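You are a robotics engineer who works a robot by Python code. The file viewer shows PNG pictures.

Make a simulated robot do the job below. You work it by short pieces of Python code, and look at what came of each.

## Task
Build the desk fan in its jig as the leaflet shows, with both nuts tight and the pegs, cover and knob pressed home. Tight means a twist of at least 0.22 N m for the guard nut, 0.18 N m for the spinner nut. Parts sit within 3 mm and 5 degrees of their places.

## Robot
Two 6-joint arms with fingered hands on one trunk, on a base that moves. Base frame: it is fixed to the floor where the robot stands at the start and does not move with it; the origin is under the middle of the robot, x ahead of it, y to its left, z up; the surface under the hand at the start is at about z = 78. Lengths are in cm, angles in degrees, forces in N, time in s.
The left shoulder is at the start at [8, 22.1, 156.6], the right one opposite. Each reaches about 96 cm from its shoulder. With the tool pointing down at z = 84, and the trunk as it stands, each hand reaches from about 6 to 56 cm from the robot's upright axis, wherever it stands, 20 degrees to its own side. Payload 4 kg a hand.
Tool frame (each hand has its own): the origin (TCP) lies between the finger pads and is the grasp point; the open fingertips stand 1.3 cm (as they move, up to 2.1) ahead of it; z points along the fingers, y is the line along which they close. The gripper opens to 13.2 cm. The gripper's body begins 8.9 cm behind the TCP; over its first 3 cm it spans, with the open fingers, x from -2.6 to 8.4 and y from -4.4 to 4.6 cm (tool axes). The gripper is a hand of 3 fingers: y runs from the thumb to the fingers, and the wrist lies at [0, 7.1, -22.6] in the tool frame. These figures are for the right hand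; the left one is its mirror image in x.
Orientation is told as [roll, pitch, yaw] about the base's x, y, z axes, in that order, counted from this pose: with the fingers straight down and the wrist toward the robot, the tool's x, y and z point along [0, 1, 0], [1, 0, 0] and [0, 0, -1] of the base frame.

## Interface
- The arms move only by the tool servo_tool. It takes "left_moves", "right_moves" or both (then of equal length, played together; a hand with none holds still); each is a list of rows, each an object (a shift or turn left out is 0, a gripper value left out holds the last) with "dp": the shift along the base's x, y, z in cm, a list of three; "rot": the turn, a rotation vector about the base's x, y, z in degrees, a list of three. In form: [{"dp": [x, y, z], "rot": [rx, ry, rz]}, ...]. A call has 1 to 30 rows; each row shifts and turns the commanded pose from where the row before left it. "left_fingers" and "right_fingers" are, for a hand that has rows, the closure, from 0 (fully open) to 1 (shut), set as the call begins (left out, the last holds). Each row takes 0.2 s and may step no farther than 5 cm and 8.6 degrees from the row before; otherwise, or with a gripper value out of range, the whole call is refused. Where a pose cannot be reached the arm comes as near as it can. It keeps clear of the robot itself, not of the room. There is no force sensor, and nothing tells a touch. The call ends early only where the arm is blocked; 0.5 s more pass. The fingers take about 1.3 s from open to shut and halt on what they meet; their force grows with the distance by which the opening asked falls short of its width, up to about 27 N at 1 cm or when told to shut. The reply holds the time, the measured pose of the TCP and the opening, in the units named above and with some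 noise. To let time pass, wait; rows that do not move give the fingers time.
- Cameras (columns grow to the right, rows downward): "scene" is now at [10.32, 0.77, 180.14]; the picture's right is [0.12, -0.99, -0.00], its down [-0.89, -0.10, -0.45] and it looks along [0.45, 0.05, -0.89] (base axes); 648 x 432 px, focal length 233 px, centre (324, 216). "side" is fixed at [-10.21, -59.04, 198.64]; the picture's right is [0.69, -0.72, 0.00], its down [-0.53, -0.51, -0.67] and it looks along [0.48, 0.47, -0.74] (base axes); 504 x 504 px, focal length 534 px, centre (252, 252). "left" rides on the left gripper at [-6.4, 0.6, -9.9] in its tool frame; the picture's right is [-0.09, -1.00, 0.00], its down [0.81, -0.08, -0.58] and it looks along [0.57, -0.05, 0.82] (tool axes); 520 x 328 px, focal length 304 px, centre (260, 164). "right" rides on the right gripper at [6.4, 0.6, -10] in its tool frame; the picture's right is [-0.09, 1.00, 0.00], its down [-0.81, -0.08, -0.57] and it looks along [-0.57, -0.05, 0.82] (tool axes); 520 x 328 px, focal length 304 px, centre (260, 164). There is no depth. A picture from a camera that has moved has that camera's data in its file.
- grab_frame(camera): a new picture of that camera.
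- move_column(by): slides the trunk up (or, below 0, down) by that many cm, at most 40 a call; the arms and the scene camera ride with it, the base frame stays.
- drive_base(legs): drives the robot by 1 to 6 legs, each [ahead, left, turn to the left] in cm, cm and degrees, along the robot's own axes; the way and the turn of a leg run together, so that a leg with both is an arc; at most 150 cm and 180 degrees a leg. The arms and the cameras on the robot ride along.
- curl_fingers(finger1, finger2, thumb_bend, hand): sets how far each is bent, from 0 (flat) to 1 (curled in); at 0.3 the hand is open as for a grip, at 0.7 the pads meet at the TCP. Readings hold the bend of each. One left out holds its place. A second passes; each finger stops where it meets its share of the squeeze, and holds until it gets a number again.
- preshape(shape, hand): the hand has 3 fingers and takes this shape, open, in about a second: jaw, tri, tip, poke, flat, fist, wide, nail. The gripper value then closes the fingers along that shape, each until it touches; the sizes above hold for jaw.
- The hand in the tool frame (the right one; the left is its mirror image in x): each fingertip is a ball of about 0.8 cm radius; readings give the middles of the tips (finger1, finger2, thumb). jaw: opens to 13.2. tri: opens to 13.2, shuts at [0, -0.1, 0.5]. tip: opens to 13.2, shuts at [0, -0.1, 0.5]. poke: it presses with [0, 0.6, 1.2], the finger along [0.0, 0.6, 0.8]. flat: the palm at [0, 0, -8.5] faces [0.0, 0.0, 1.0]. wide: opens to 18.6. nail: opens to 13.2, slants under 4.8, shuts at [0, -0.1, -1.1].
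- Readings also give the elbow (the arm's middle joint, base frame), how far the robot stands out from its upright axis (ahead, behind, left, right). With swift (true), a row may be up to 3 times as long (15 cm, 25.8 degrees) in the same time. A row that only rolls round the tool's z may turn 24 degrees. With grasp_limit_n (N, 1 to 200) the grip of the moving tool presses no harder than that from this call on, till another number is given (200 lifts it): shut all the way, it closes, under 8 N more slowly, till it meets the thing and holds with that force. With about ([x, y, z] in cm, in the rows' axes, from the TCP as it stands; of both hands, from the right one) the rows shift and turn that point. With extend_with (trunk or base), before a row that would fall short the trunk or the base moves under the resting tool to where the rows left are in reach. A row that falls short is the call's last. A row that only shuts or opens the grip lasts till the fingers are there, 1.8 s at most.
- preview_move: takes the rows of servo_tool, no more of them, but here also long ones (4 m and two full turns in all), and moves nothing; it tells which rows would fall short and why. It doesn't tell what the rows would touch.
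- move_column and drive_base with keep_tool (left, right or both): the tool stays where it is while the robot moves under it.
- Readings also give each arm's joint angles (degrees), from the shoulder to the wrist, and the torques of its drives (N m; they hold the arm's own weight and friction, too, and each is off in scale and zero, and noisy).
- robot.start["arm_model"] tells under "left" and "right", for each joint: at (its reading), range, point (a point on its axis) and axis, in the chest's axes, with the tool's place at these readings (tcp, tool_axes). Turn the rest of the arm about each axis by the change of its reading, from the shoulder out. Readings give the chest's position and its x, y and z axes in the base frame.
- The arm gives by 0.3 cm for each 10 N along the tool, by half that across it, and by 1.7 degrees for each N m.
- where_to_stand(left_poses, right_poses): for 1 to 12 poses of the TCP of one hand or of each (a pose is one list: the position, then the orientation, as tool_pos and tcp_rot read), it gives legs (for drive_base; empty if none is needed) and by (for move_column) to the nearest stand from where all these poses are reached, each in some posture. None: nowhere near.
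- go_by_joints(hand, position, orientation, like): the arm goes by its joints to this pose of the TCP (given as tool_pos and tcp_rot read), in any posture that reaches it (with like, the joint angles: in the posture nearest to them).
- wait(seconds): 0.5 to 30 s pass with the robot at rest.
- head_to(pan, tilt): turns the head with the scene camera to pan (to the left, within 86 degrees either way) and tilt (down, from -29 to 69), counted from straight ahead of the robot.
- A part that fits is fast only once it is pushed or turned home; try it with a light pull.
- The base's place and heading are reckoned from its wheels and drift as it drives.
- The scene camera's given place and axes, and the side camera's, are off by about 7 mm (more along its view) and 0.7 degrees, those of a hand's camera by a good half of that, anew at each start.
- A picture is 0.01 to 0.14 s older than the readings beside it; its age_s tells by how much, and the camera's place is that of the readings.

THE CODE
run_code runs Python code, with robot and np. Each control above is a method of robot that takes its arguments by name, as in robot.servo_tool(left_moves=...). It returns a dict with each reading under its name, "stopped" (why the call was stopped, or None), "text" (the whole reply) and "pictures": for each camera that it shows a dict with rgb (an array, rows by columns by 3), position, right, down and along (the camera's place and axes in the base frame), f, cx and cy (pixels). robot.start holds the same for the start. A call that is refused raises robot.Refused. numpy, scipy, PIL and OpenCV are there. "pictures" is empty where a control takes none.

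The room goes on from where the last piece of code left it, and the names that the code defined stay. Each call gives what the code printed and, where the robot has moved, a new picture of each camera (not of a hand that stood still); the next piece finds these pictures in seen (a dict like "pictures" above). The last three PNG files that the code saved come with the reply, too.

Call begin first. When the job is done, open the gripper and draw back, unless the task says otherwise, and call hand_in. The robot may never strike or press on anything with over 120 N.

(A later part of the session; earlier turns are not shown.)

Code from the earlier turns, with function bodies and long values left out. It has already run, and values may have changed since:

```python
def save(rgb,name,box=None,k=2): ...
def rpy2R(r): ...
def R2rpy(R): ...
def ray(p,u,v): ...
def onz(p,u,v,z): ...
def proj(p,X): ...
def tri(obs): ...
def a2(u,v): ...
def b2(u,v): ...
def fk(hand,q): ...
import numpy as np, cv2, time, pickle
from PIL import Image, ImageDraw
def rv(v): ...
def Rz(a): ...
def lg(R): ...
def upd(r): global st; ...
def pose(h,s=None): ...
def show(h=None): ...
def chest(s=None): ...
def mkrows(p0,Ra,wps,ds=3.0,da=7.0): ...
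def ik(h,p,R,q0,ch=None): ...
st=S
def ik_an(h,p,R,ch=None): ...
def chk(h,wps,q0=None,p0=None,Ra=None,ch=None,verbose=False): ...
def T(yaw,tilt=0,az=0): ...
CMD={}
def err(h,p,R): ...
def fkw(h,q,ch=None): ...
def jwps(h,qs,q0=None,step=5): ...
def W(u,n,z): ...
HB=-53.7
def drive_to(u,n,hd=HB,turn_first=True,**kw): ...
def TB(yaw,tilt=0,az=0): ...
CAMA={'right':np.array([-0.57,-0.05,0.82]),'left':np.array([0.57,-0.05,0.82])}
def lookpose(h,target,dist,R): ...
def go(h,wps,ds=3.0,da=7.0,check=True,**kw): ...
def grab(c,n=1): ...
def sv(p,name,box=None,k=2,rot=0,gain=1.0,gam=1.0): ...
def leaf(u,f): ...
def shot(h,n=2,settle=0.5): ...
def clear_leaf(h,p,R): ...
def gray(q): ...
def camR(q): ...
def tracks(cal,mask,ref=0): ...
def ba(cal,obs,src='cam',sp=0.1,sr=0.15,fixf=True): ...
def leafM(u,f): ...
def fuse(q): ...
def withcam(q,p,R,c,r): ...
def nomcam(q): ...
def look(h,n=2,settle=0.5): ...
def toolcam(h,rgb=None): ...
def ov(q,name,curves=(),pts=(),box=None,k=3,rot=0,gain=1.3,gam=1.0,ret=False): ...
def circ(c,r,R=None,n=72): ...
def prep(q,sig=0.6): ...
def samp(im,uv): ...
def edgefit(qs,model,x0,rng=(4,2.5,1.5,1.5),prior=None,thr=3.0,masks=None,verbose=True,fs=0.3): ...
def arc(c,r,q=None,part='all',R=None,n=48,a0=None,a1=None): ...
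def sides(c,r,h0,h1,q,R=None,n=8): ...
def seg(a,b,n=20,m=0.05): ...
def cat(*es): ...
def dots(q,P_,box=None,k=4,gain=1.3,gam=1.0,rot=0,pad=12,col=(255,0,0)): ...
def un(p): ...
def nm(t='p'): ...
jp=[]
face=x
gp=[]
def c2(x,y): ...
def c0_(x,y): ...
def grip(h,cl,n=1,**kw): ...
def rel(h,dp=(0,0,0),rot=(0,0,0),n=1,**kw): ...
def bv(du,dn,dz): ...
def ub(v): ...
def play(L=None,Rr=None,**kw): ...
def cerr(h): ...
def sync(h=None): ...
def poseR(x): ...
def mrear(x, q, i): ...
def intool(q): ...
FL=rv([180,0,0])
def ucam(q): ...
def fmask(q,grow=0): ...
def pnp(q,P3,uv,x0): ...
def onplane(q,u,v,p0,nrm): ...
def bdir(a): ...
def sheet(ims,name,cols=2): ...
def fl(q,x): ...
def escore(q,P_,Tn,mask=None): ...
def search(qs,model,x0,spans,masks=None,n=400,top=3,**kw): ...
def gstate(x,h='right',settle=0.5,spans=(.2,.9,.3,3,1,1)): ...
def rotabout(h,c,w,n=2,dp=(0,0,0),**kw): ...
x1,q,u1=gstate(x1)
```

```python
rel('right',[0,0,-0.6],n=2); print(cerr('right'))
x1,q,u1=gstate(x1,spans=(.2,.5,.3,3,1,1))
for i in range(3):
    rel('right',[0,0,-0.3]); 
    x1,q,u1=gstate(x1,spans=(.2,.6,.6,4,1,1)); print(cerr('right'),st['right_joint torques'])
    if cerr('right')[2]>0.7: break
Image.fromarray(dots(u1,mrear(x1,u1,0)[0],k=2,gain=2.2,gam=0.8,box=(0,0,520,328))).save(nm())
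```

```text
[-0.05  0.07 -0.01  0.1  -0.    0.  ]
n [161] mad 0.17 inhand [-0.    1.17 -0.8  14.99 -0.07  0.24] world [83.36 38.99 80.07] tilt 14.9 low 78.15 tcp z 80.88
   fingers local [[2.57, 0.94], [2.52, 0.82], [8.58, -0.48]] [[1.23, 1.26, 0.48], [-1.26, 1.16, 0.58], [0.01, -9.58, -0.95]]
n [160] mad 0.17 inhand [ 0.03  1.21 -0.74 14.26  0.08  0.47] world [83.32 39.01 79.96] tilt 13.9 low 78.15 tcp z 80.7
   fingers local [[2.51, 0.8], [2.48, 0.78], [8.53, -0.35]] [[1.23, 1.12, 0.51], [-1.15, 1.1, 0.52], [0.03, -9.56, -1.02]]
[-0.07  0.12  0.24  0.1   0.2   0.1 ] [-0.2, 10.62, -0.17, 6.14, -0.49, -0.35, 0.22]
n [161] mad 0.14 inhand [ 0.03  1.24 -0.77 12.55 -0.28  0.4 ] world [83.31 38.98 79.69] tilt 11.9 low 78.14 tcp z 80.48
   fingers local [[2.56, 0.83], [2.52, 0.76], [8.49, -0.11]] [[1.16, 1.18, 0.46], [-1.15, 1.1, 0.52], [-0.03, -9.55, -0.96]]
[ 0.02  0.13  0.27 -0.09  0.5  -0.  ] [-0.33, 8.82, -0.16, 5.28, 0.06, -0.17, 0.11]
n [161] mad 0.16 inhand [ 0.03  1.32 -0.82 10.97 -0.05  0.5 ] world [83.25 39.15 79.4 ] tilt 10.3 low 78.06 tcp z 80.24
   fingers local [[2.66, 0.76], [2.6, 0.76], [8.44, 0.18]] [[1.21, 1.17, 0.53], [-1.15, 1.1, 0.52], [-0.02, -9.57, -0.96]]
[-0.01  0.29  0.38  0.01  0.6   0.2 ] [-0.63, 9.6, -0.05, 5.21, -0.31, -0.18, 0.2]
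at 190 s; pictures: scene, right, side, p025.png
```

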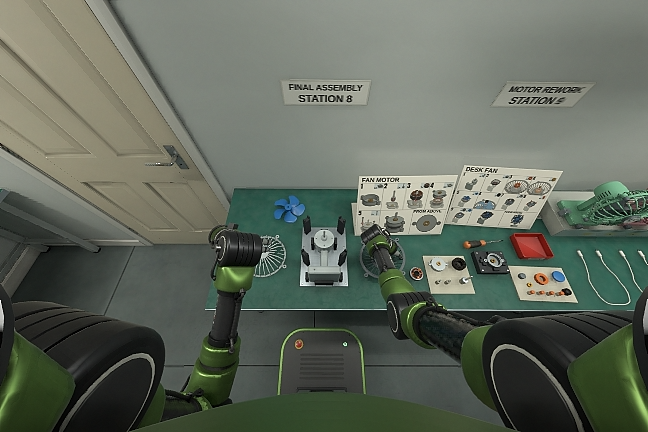

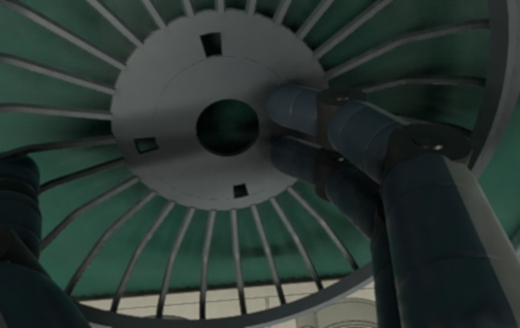

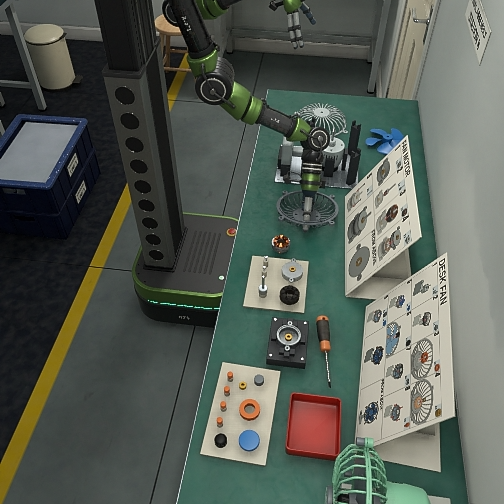

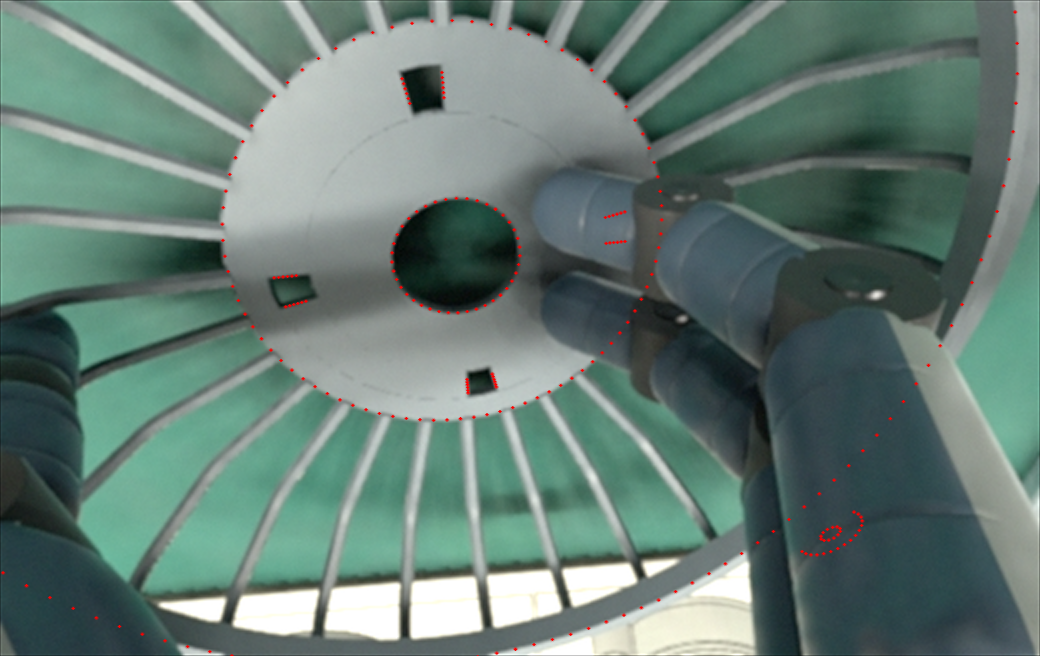

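```python
for i in range(4):
    rel('right',[0,0,-0.2]); 
    x1,q,u1=gstate(x1,spans=(.2,.8,1.0,8,1,1)); print(cerr('right'))
    if cerr('right')[2]>0.7 or x1[3]<2: break
Image.fromarray(dots(u1,mrear(x1,u1,0)[0],k=2,gain=2.2,gam=0.8,box=(0,0,520,328))).save(nm())
```

```text
n [168] mad 0.14 inhand [ 0.03  1.3  -0.94  8.38 -0.11  0.45] world [83.2  39.16 79.12] tilt 7.9 low 78.09 tcp z 80.07
   fingers local [[2.66, 0.76], [2.6, 0.77], [8.39, 0.67]] [[1.21, 1.17, 0.53], [-1.15, 1.1, 0.52], [-0.1, -9.5, -0.94]]
[-0.12  0.25  0.4   0.01  0.4   0.2 ]
n [167] mad 0.15 inhand [ 0.03  1.38 -0.91  8.19 -0.1   0.5 ] world [83.25 39.17 79.13] tilt 7.7 low 78.12 tcp z 80.05
   fingers local [[2.73, 0.74], [2.52, 0.76], [8.44, 0.75]] [[1.21, 1.17, 0.53], [-1.16, 0.93, 0.48], [0.05, -9.62, -1.04]]
[0.07 0.28 0.57 0.01 0.4  0.3 ]
n [170] mad 0.15 inhand [ 0.04  1.36 -0.93  7.52  0.32  0.57] world [83.23 39.09 78.99] tilt 7.1 low 78.06 tcp z 79.93
   fingers local [[2.64, 0.79], [2.67, 0.74], [8.43, 0.72]] [[1.29, 1.05, 0.46], [-1.2, 1.08, 0.5], [0.0, -9.62, -0.88]]
[-0.01  0.23  0.68 -0.09  0.3   0.2 ]
n [178] mad 0.17 inhand [ 0.13  1.48 -1.19  0.05 -0.2   0.54] world [83.17 39.14 78.49] tilt 0.2 low 78.12 tcp z 79.69
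   fingers local [[2.73, 0.67], [2.51, 0.73], [8.14, 2.07]] [[1.25, 1.01, 0.52], [-1.2, 0.65, 0.47], [0.0, -9.62, -0.88]]
[ 0.02  0.38  0.62 -0.    0.    0.2 ]
at 194 s; pictures: scene, right, side, p026.png
```

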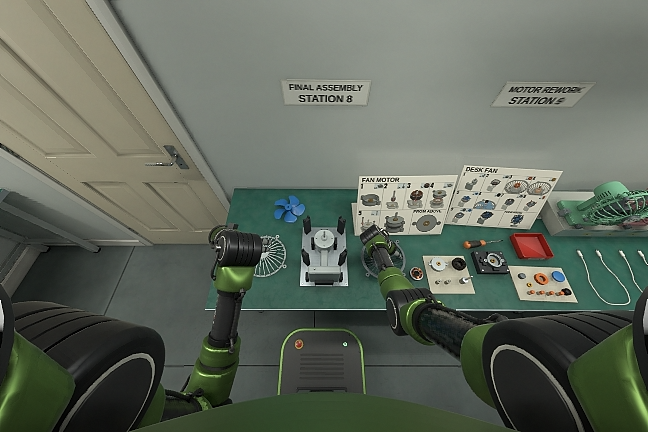

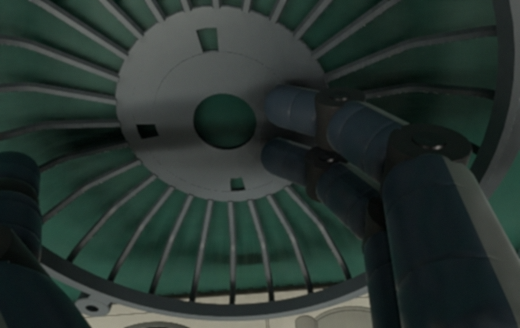

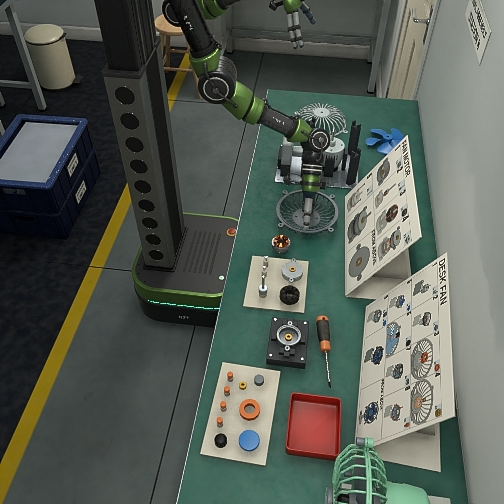

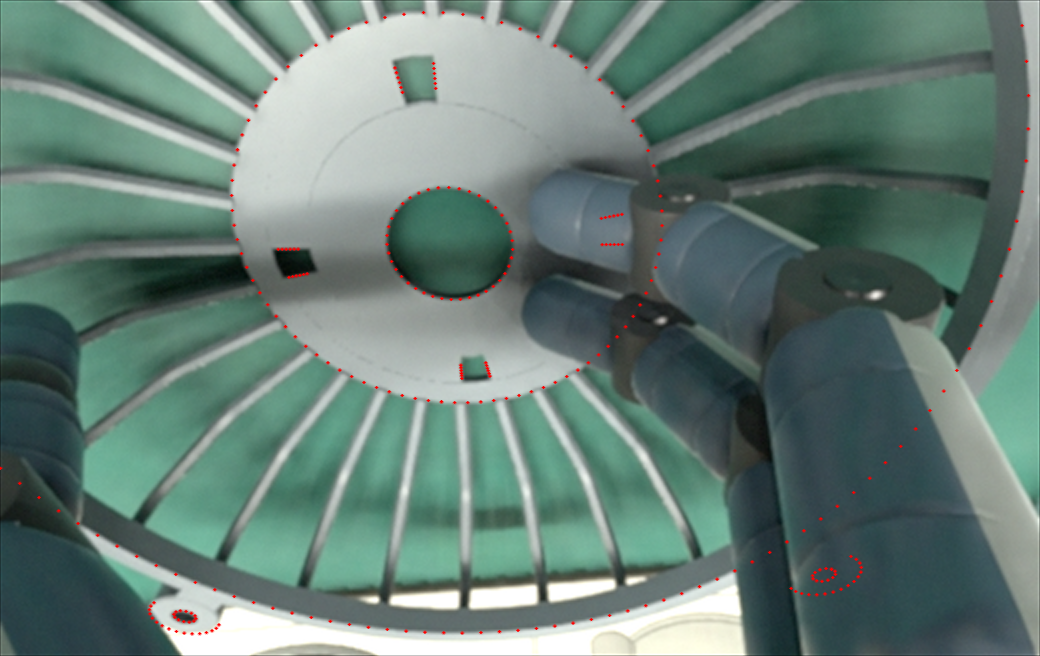

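```python
rel('right',[0,0,0.95],n=2)
rel('right',bv(1.5,0,0.3),n=3)
x1,q,u1=gstate([0.1,3,-1.8,0,0,0.5],spans=(.3,.5,.4,1,1,1))
rel('right',[0,0,8],n=5)
upd(robot.preshape(shape='jaw',hand='right'))
q=look('right',3)
GY=HB+180+1.3   # world yaw of the guard's local x (toward the robot)
xg=search([q],mrear,[*W(83.17,39.14,78.48),0,0,GY],np.array([.3,.3,.05,.1,.1,1]),masks=[fmask(q)],prior=[1,1,.1,.3,.3,3]); print(un(xg),xg[3:],xg[5]-HB-180)
Image.fromarray(dots(q,mrear(xg,q,0)[0],k=2,gain=2.2,gam=0.8,box=(0,0,520,328))).save(nm())
print(cerr('right'))
```

```text
n [201] mad 0.13 inhand [-0.1   3.08 -2.02 -0.12 -0.11  0.11] world [83.13 39.04 78.42] tilt 0.2 low 78.05 tcp z 80.44
   fingers local [[4.5, 1.55], [4.44, 1.5], [6.53, 2.92]] [[1.12, 1.25, 0.46], [-1.21, 1.22, 0.51], [0.03, -9.61, -0.89]]
n [286] mad 0.12 [83.04 39.13 78.54] [  0.18   0.12 127.65] 1.3452411732569374
[ 0.    0.09  0.15  0.1  -0.1   0.  ]
at 200 s; pictures: scene, right, side, p027.png
```

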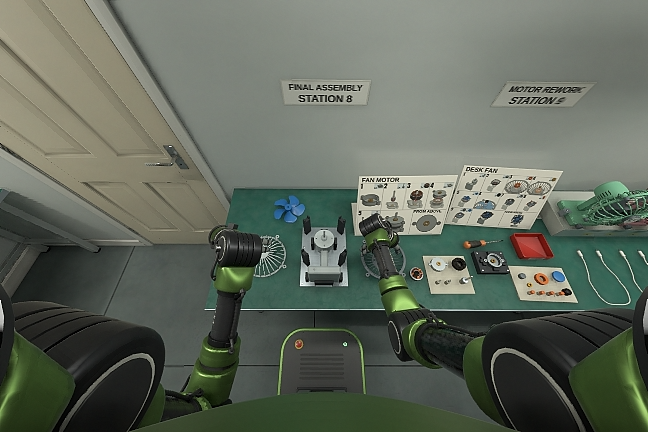

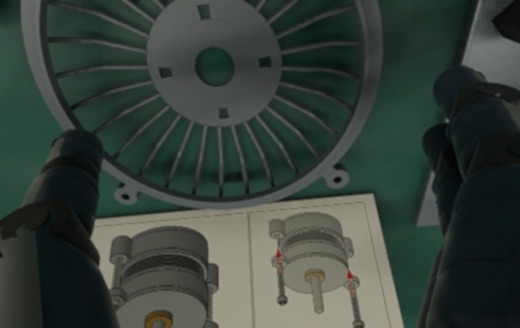

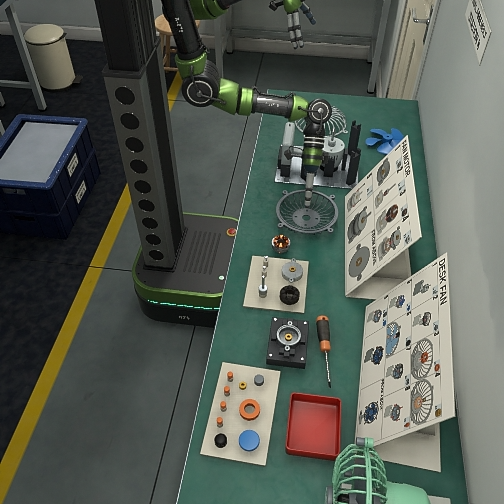

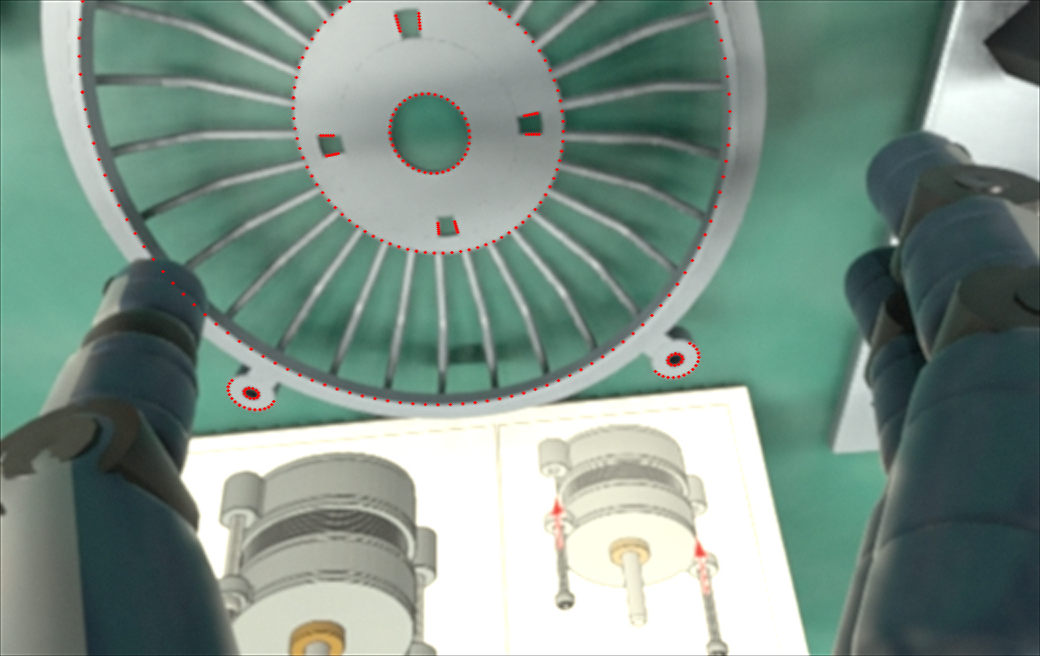

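```python
lib14=r'''
def gc(h,wps,ds=3.0,da=7.0,**kw):
    """like go, but from the tracked commanded pose"""
    c=chk(h,wps)
    if c[0]>0.15: raise RuntimeError('unreachable %s'%(c,))
    rows=mkrows(*CMD[h],wps,ds,da)
    r=play(L=rows,**kw) if h=='left' else play(Rr=rows,**kw)
    for l in r['text'].split('\n'):
        if 'reach' in l or 'block' in l: print(l)
    return r
def cl_for(op): return float(np.clip(1-op/13.2,0,1))
'''
exec(lib14)
Rg=TB(91.3); GC2=np.array([*W(83.08,39.10,0)[:2],78.48])
pin=GC2+Rg[:,1]*(-9.27)
grip('right',cl_for(3.4))
gc('right',[(np.array([*pin[:2],86]),Rg)])
gc('right',[(np.array([*pin[:2],82.12]),Rg)],ds=1.3)
x1,q,u1=gstate([0,-9.27,-3.64,0,0,0],spans=(.3,.3,.2,.5,.5,.5)); print(cerr('right'))
Image.fromarray(dots(u1,mrear(x1,u1,0)[0],k=2,gain=2.2,gam=0.8,box=(0,0,520,328))).save(nm())
```

```text
grip 0.742 open 3.34 [[1.17, 2.38, 0.48], [-1.2, 2.65, 0.67], [0.05, -2.59, 0.29]] [0.6, 0.59, 0.6]
n [118] mad 0.14 inhand [ 0.24 -9.19 -3.67 -0.15 -0.02  0.25] world [82.95 39.11 78.59] tilt 0.2 low 78.23 tcp z 82.26
   fingers local [[6.75, 3.17], [6.69, 3.02], [11.78, 3.41]] [[1.19, 2.5, 0.52], [-1.2, 2.65, 0.67], [0.05, -2.59, 0.29]]
[ 0.05  0.23  0.16  0.1  -0.   -0.1 ]
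at 205 s; pictures: scene, right, side, p028.png
```

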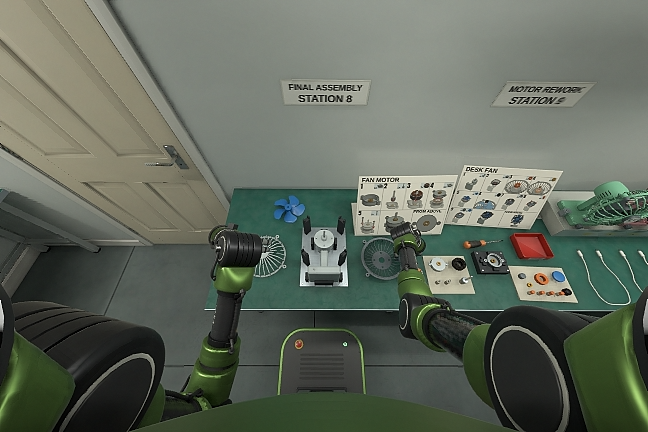

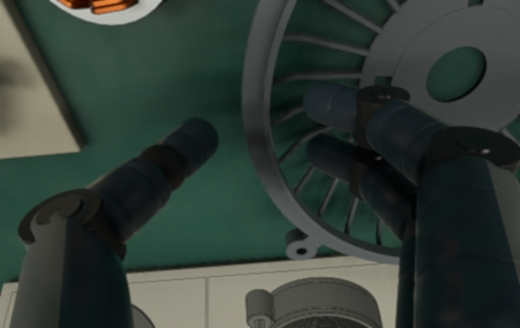

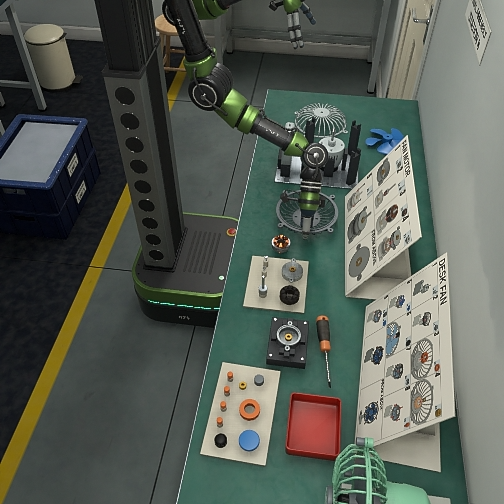

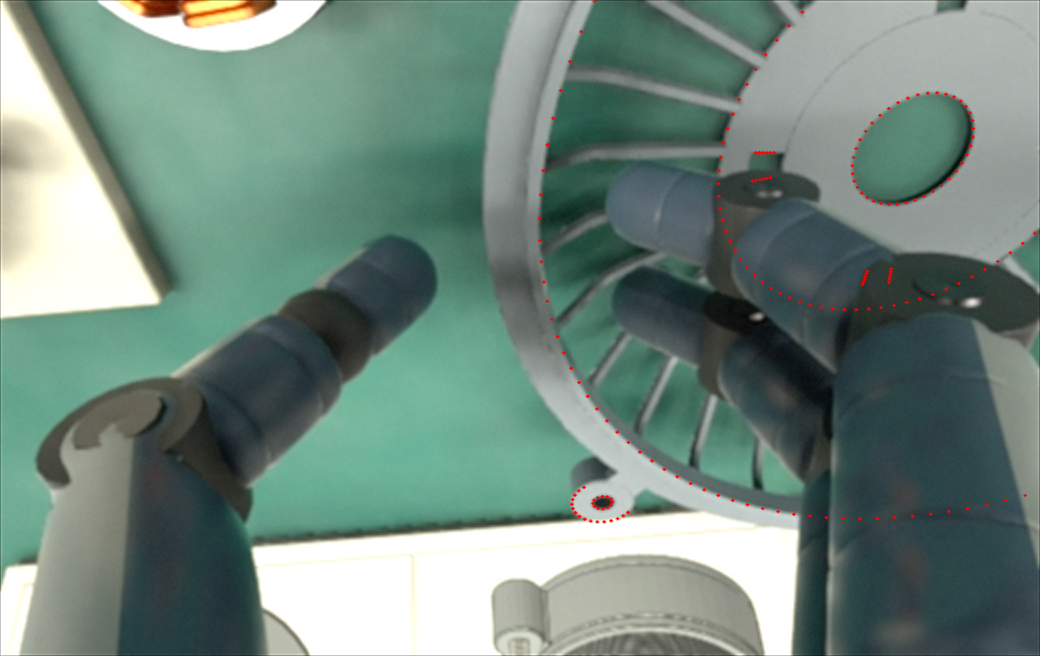

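```python
rel('right',Rg[:,0]*0.22+Rg[:,1]*(-0.05)+[0,0,-0.12])
x1,q,u1=gstate([0,-9.24,-3.55,0,0,0.2],spans=(.3,.3,.2,.5,.5,.5)); print(cerr('right'))
grip('right',1.0,n=3,grasp_limit_n=20)
x1,q,u1=gstate(x1,spans=(.3,.4,.5,3,1,1),settle=1.0); print(st['right_opening'])
rel('right',[0,0,0.8],n=2)
for i in range(3):
    x1,q,u1=gstate(x1,spans=(.3,.4,.8,5,1,1),settle=1.5)
Image.fromarray(dots(u1,mrear(x1,u1,0)[0],k=2,gain=2.2,gam=0.8,box=(0,0,520,328))).save(nm())
```

```text
n [115] mad 0.12 inhand [-0.08 -9.31 -3.54 -0.21 -0.04  0.36] world [83.07 39.06 78.54] tilt 0.2 low 78.17 tcp z 82.09
   fingers local [[6.91, 3.05], [6.74, 2.9], [11.89, 3.3]] [[1.19, 2.5, 0.52], [-1.2, 2.65, 0.67], [0.05, -2.59, 0.29]]
[ 0.05  0.05  0.15  0.1  -0.   -0.1 ]
grip 1.0 open 0.65 [[1.23, 1.25, 0.49], [-1.14, 1.24, 0.6], [-0.06, -1.09, 0.34]] [0.68, 0.68, 0.69]
n [120] mad 0.14 inhand [-0.09 -9.41 -3.54 -0.05 -0.05  0.48] world [83.17 39.07 78.55] tilt 0.2 low 78.19 tcp z 82.09
   fingers local [[8.26, 3.06], [8.35, 3.01], [10.5, 3.21]] [[1.23, 1.25, 0.49], [-1.22, 1.13, 0.54], [-0.06, -1.09, 0.34]]
0.66
n [121] mad 0.15 inhand [-0.07 -9.21 -4.02  3.   -0.53  0.49] world [82.99 39.09 78.7 ] tilt 3.1 low 78.12 tcp z 82.73
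   fingers local [[8.25, 3.09], [8.33, 3.06], [10.48, 3.13]] [[1.23, 1.25, 0.49], [-1.22, 1.13, 0.54], [-0.06, -1.09, 0.34]]
n [123] mad 0.13 inhand [-0.09 -9.18 -4.02  2.89 -0.42  0.34] world [82.95 39.11 78.7 ] tilt 3.0 low 78.12 tcp z 82.73
   fingers local [[8.21, 3.12], [8.3, 3.18], [10.44, 3.07]] [[1.23, 1.25, 0.49], [-1.15, 1.12, 0.44], [0.05, -1.09, 0.43]]
n [126] mad 0.13 inhand [-0.09 -9.17 -4.02  2.93 -0.4   0.33] world [82.94 39.11 78.7 ] tilt 3.0 low 78.12 tcp z 82.73
   fingers local [[8.36, 3.11], [8.29, 3.17], [10.43, 3.06]] [[1.2, 1.09, 0.48], [-1.15, 1.12, 0.44], [0.05, -1.09, 0.43]]
at 215 s; pictures: scene, right, side, p029.png
```

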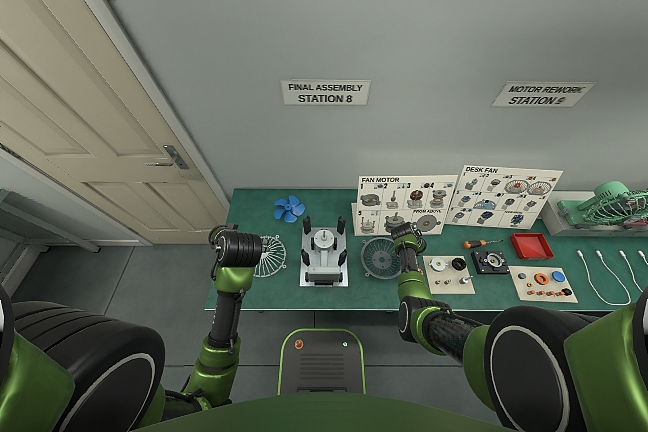

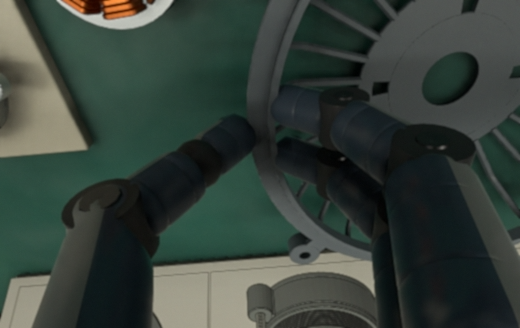

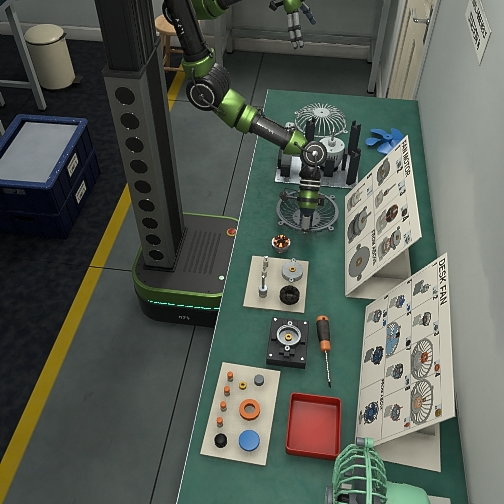

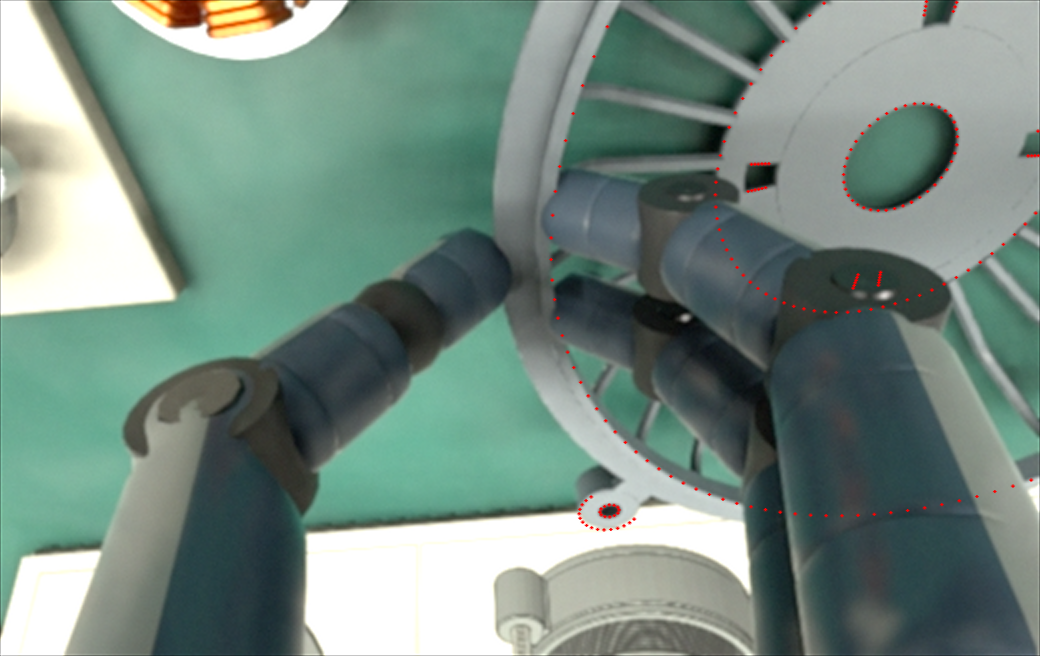

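```python
for i in range(4):
    rel('right',[0,0,0.7],n=2)
    x1,q,u1=gstate(x1,spans=(.2,.4,.8,4,1,1),settle=1.0)
    if x1[3]>10: break
```

```text
n [129] mad 0.17 inhand [-0.29 -9.04 -4.19  3.91 -0.32  1.03] world [82.74 39.46 79.32] tilt 4.1 low 78.66 tcp z 83.53
   fingers local [[8.32, 3.24], [8.26, 3.13], [10.36, 3.06]] [[1.24, 1.1, 0.39], [-1.25, 1.06, 0.51], [0.05, -1.09, 0.43]]
n [131] mad 0.16 inhand [-0.3  -9.04 -4.19  3.87 -0.37  1.01] world [82.79 39.39 80.05] tilt 4.0 low 79.4 tcp z 84.26
   fingers local [[8.32, 3.25], [8.26, 3.14], [10.36, 3.07]] [[1.24, 1.1, 0.39], [-1.25, 1.06, 0.51], [0.05, -1.09, 0.43]]
n [129] mad 0.17 inhand [-0.29 -9.04 -4.19  3.88 -0.33  0.99] world [82.66 39.46 80.87] tilt 4.1 low 80.21 tcp z 85.09
   fingers local [[8.32, 3.25], [8.26, 3.14], [10.37, 3.07]] [[1.24, 1.1, 0.39], [-1.25, 1.06, 0.51], [0.05, -1.09, 0.43]]
n [132] mad 0.15 inhand [-0.32 -9.04 -4.17  3.75 -0.19  0.91] world [82.52 39.3  81.45] tilt 3.9 low 80.8 tcp z 85.65
   fingers local [[8.32, 3.25], [8.25, 3.14], [10.36, 3.07]] [[1.24, 1.1, 0.39], [-1.25, 1.06, 0.51], [0.05, -1.09, 0.43]]
at 222 s; pictures: scene, right, side
```

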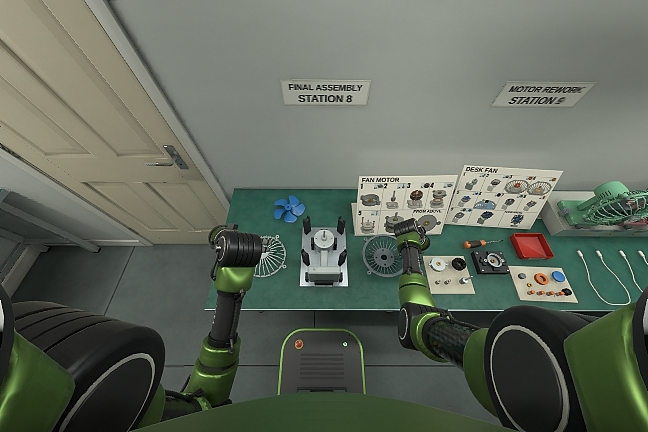

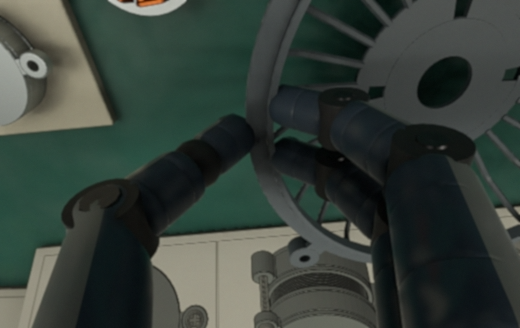

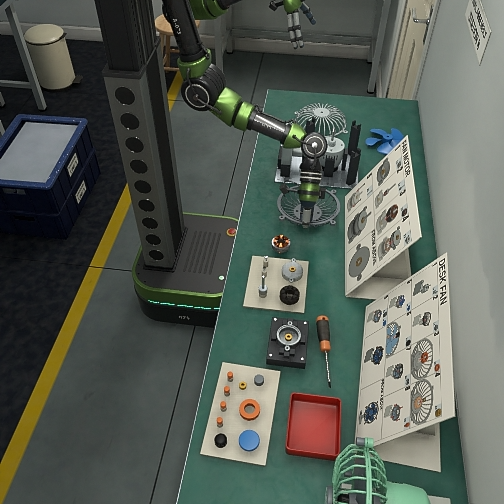

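```python
x1,q,u1=gstate(x1,spans=(.1,.2,.3,1,1,1),settle=6.0)
X,e=tri([(gp[0],1400/3,28/3),(gp[2],1345/3,86/3)]); print(un(X),e); X2,e=tri([(gp[0],1158/3,785/3),(gp[1],671/3,970/3),(gp[2],1193/3,962/3)]); print(un(X2),e)
d=un(X2)-un(X); print('plate yaw',np.degrees(np.arctan2(d[0],d[1])))
# jig frame: x toward the robot, y = left->? right-handed, z up
def mposts(x,q,i):
    R=Rz(x[3]); c=np.array([x[0],x[1],0]); es=[]
    r0,r1,b=x[4:7]
    for a in (45,135,225,315):
        Ra=R@Rz(a); cs=np.array([c+Ra@[r,s*b,0] for r,s in((r0,-1),(r1,-1),(r1,1),(r0,1))])
        o=np.asarray(q['position']); dv=cs-o; mid=dv.mean(0); ang=np.arctan2(mid[0]*dv[:,1]-mid[1]*dv[:,0],dv[:,:2]@mid[:2])
        for j in (ang.argmin(),ang.argmax()): es.append(seg(cs[j]+[0,0,x[2]-2],cs[j]+[0,0,x[2]+2.3],12))
    es.append(arc([x[0],x[1],x[2]],4.39,n=60))
    return cat(*es)
JY=HB+180+1.7
xj=search(jp,mposts,[*face[:3],JY,10.0,11.8,1.3],np.array([0,0,0,1,.3,.3,.15]),masks=[fmask(q) for q in jp],n=150); print(un(xj),xj[3]-HB-180,xj[4:])
sheet([dots(q,mposts(xj,q,0)[0],k=2.5,box=(100,0,440,300),gain=1.8,gam=0.7) for q in jp[:2]],nm(),2)
```

```text
n [131] mad 0.2 inhand [-0.44 -9.03 -4.18  3.78  0.42  0.37] world [82.52 39.42 81.44] tilt 3.9 low 80.79 tcp z 85.65
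   fingers local [[8.33, 3.27], [8.25, 3.3], [10.36, 3.08]] [[1.24, 1.1, 0.39], [-1.23, 1.06, 0.34], [0.05, -1.09, 0.43]]
[98.69 26.67 78.86] [[-0.9, -0.0], [0.7, -0.0]]
[99.38 54.96 78.93] [[-0.5, -0.2], [0.0, 0.0], [0.6, 0.3]]
plate yaw 1.3851461320251333
n [154, 155, 117] mad 0.22 [109.64  44.37  88.41] 1.4123196320455236 [10.3  11.81  1.53]
at 228 s; pictures: scene, side, p030.png
```

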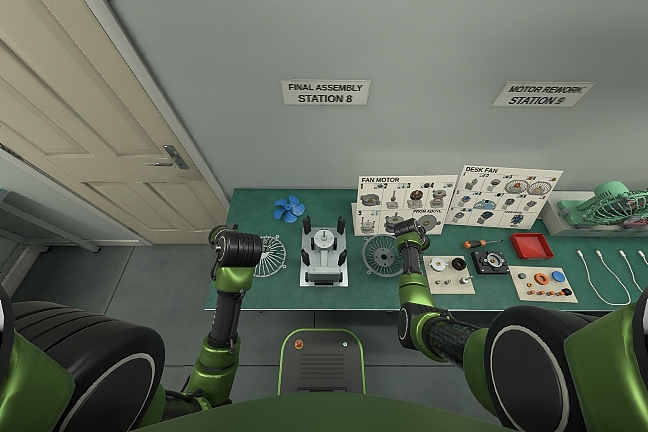

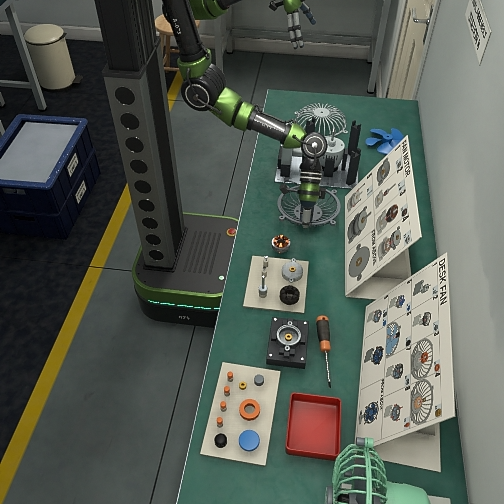

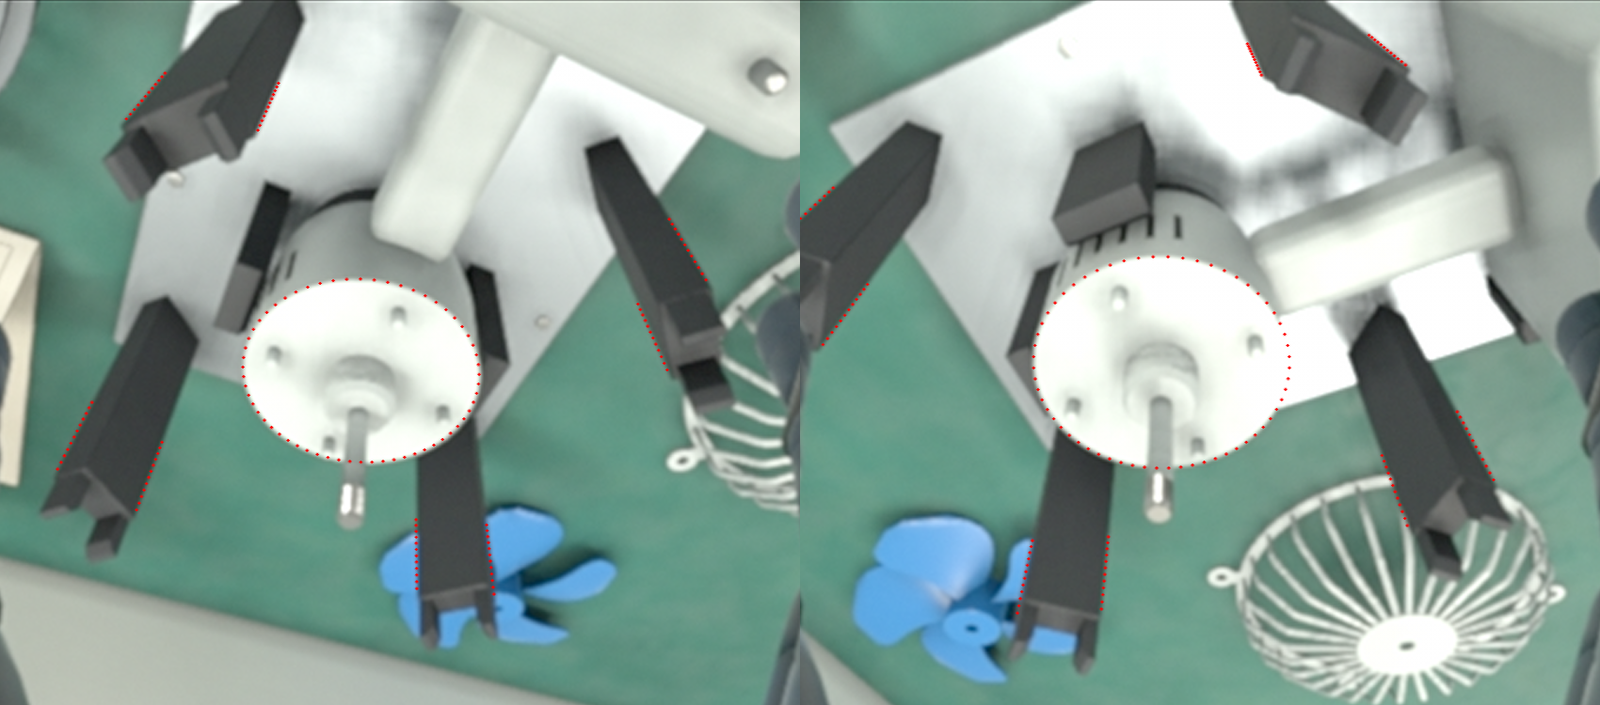

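```python
JY=HB+180+1.4; JC=np.array([*xj[:2],0.]); ZF=88.39
def toolfor(x,c,Ro):
    Rw=Ro@poseR(x).T; return np.asarray(c)-Rw@np.asarray(x[:3]),Rw@FL
xin=np.array([-0.35,-9.04,-4.18,3.85,0,0.8])
pA,RA=toolfor(xin,W(82.6,39.4,97.5),Rz(JY)); pB,RB=toolfor(xin,JC+[0,0,97.5],Rz(JY))
print(un(pA),un(pB),chk('right',[(pA,RA),(pB,RB)]))
gc('right',[(pA,RA)],ds=1.2)
x1,q,u1=gstate(x1,spans=(.2,.3,.4,2,1,1))
gc('right',[(pB,RB)],ds=1.5)
x1,q,u1=gstate(x1,spans=(.2,.3,.4,2,1,1)); print(cerr('right'))
Image.fromarray(dots(u1,mrear(x1,u1,0)[0],k=2.5,gain=1.8,gam=0.8,box=(0,0,520,328))).save(nm())
```

```text
[ 73.3   39.15 101.06] [100.34  44.12 101.06] (np.float64(0.0), np.float64(5.0), array([ -21.,   17.,    0.,   82.,  -36., -110.,  -77.]))
n [128] mad 0.1 inhand [-0.47 -9.02 -4.2   3.95  0.54  0.33] world [82.48 39.66 97.7 ] tilt 0.5 low 97.31 tcp z 101.31
   fingers local [[8.33, 3.28], [8.24, 3.3], [10.35, 3.07]] [[1.24, 1.1, 0.39], [-1.23, 1.06, 0.34], [0.05, -1.09, 0.43]]
n [127] mad 0.15 inhand [-0.52 -8.99 -4.24  4.28  0.88  0.02] world [109.49  44.62  97.67] tilt 1.0 low 97.25 tcp z 101.34
   fingers local [[8.34, 3.28], [8.24, 3.29], [10.35, 3.06]] [[1.24, 1.1, 0.39], [-1.23, 1.06, 0.34], [0.05, -1.09, 0.43]]
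[-0.08  0.12  0.14  0.2  -0.25  0.21]
at 236 s; pictures: scene, right, side, p031.png
```

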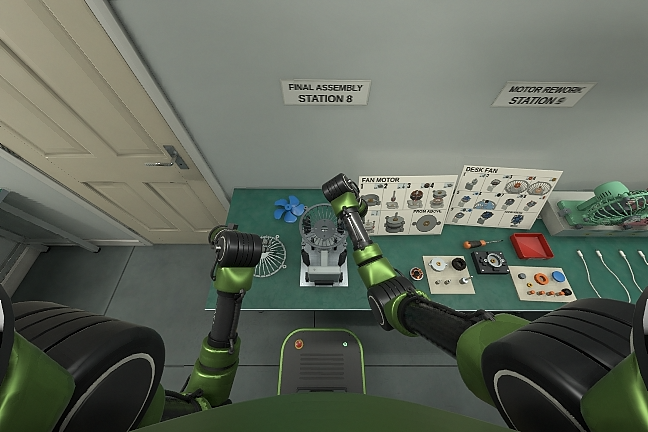

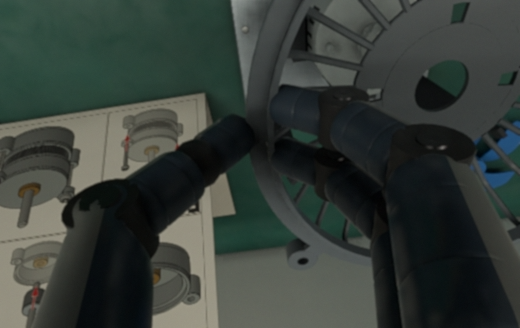

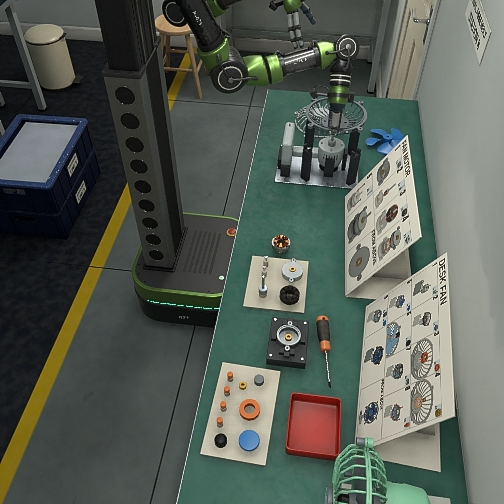

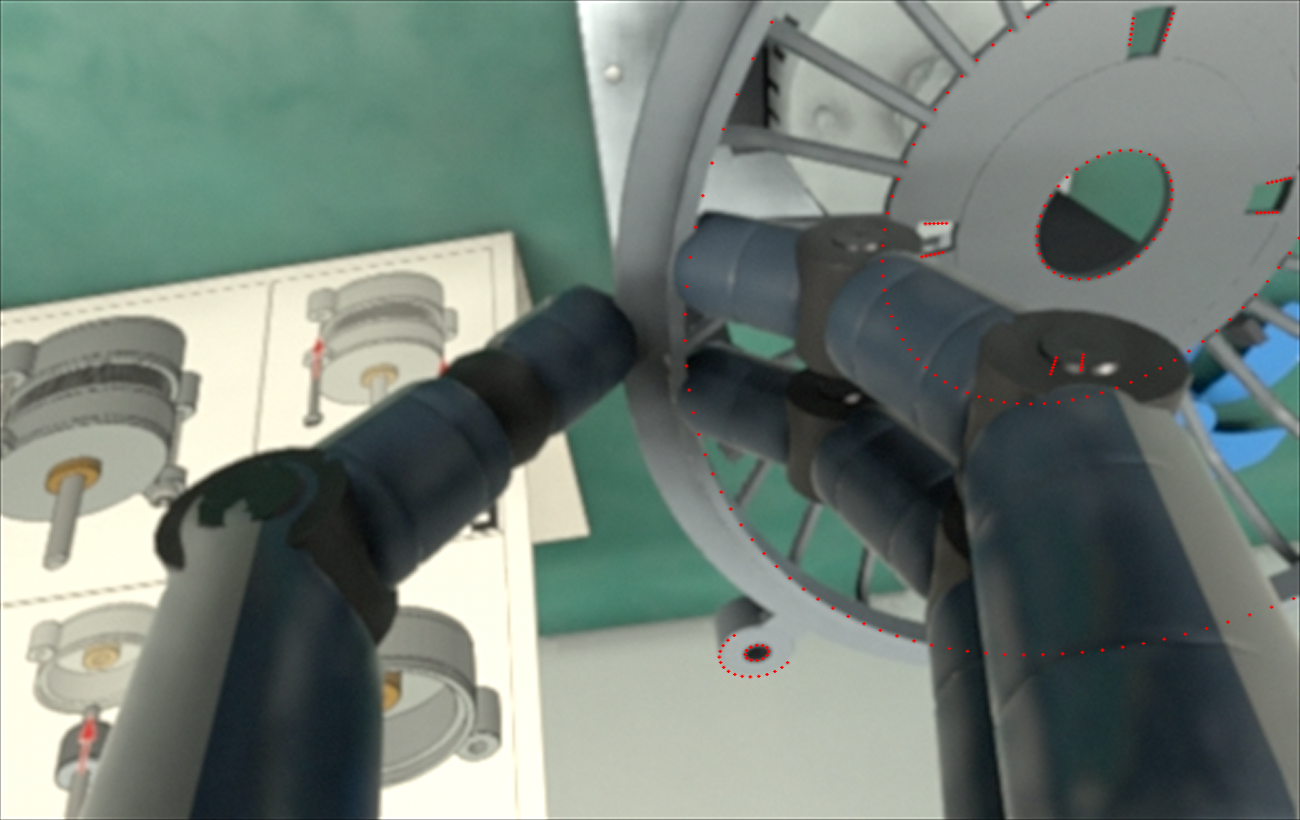

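```python
def objworld(q,x):
    Rw=q['tR']@FL; return q['tp']+Rw@x[:3],Rw@poseR(x)
def steer(h,q,x,c,Ro,n=None,gain=1.0,ds=1.0):
    cw,Rw=objworld(q,x); w=lg(Ro@Rw.T)*gain; dp=np.asarray(c)-cw
    print('  steer dp',ub(dp),'w',ub(w))
    n=n or int(max(1,np.ceil(np.linalg.norm(dp)/ds),np.ceil(np.linalg.norm(w)/4)))
    p,R=CMD[h]; rotabout(h,p+(cw-q['tp']),w,n=n,dp=dp)
steer('right',q,x1,JC+[0,0,96.2],Rz(JY))
x1,q,u1=gstate(x1,spans=(.1,.2,.2,1,1,1))
steer('right',q,x1,JC+[0,0,93.3],Rz(JY))
RL=TB(-140,20,-45); pL=lookpose('left',JC+[0,0,91],33,RL); print(un(pL),chk('left',[(pL,RL)]),ub(RL@CAMA['left']))
sync('left'); gc('left',[(pL,RL)])
x1,q,u1=gstate(x1,spans=(.1,.2,.2,1,1,1))
ql=look('left',2,0)
def mshaft(x,q,i): return cat(arc([x[0],x[1],95.0],0.36,q,'far',n=16),sides([x[0],x[1],95.0],0.36,-1.3,-0.1,q,n=8))
cw,Rw=objworld(q,x1); xw=np.r_[cw,0,0,JY]
sheet([dots(q,mshaft(JC,q,0)[0],k=2.5,gain=1.8,gam=0.8,box=(200,0,520,200)),dots(ql,np.vstack([mrear(xw,ql,0)[0],mshaft(JC,ql,0)[0]]),k=3,gain=1.4,box=(60,0,460,328))],nm(),1)
```

```text
steer dp [ 0.15 -0.25 -1.47] w [0.77 0.63 0.58]
n [129] mad 0.17 inhand [-0.53 -8.99 -4.25  4.3   0.92 -0.  ] world [109.55  44.33  96.2 ] tilt 0.0 low 95.85 tcp z 99.76
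   fingers local [[8.34, 3.28], [8.24, 3.29], [10.35, 3.06]] [[1.24, 1.1, 0.39], [-1.23, 1.06, 0.34], [0.05, -1.09, 0.43]]
  steer dp [ 0.09  0.04 -2.9 ] w [ 0.03 -0.02 -0.04]
[122.09  31.97 102.87] (np.float64(0.0), np.float64(9.5), array([ -21.,  -21.,    0.,  122.,  -29.,  -65., -109.])) [-0.58  0.58 -0.57]
n [126] mad 0.14 inhand [-0.5  -8.99 -4.25  4.37  0.7   0.13] world [109.67  44.23  93.22] tilt 0.2 low 92.85 tcp z 96.79
   fingers local [[8.33, 3.27], [8.24, 3.29], [10.35, 3.05]] [[1.24, 1.1, 0.39], [-1.23, 1.06, 0.34], [0.05, -1.09, 0.43]]
at 241 s; pictures: scene, right, left, side, p032.png
```

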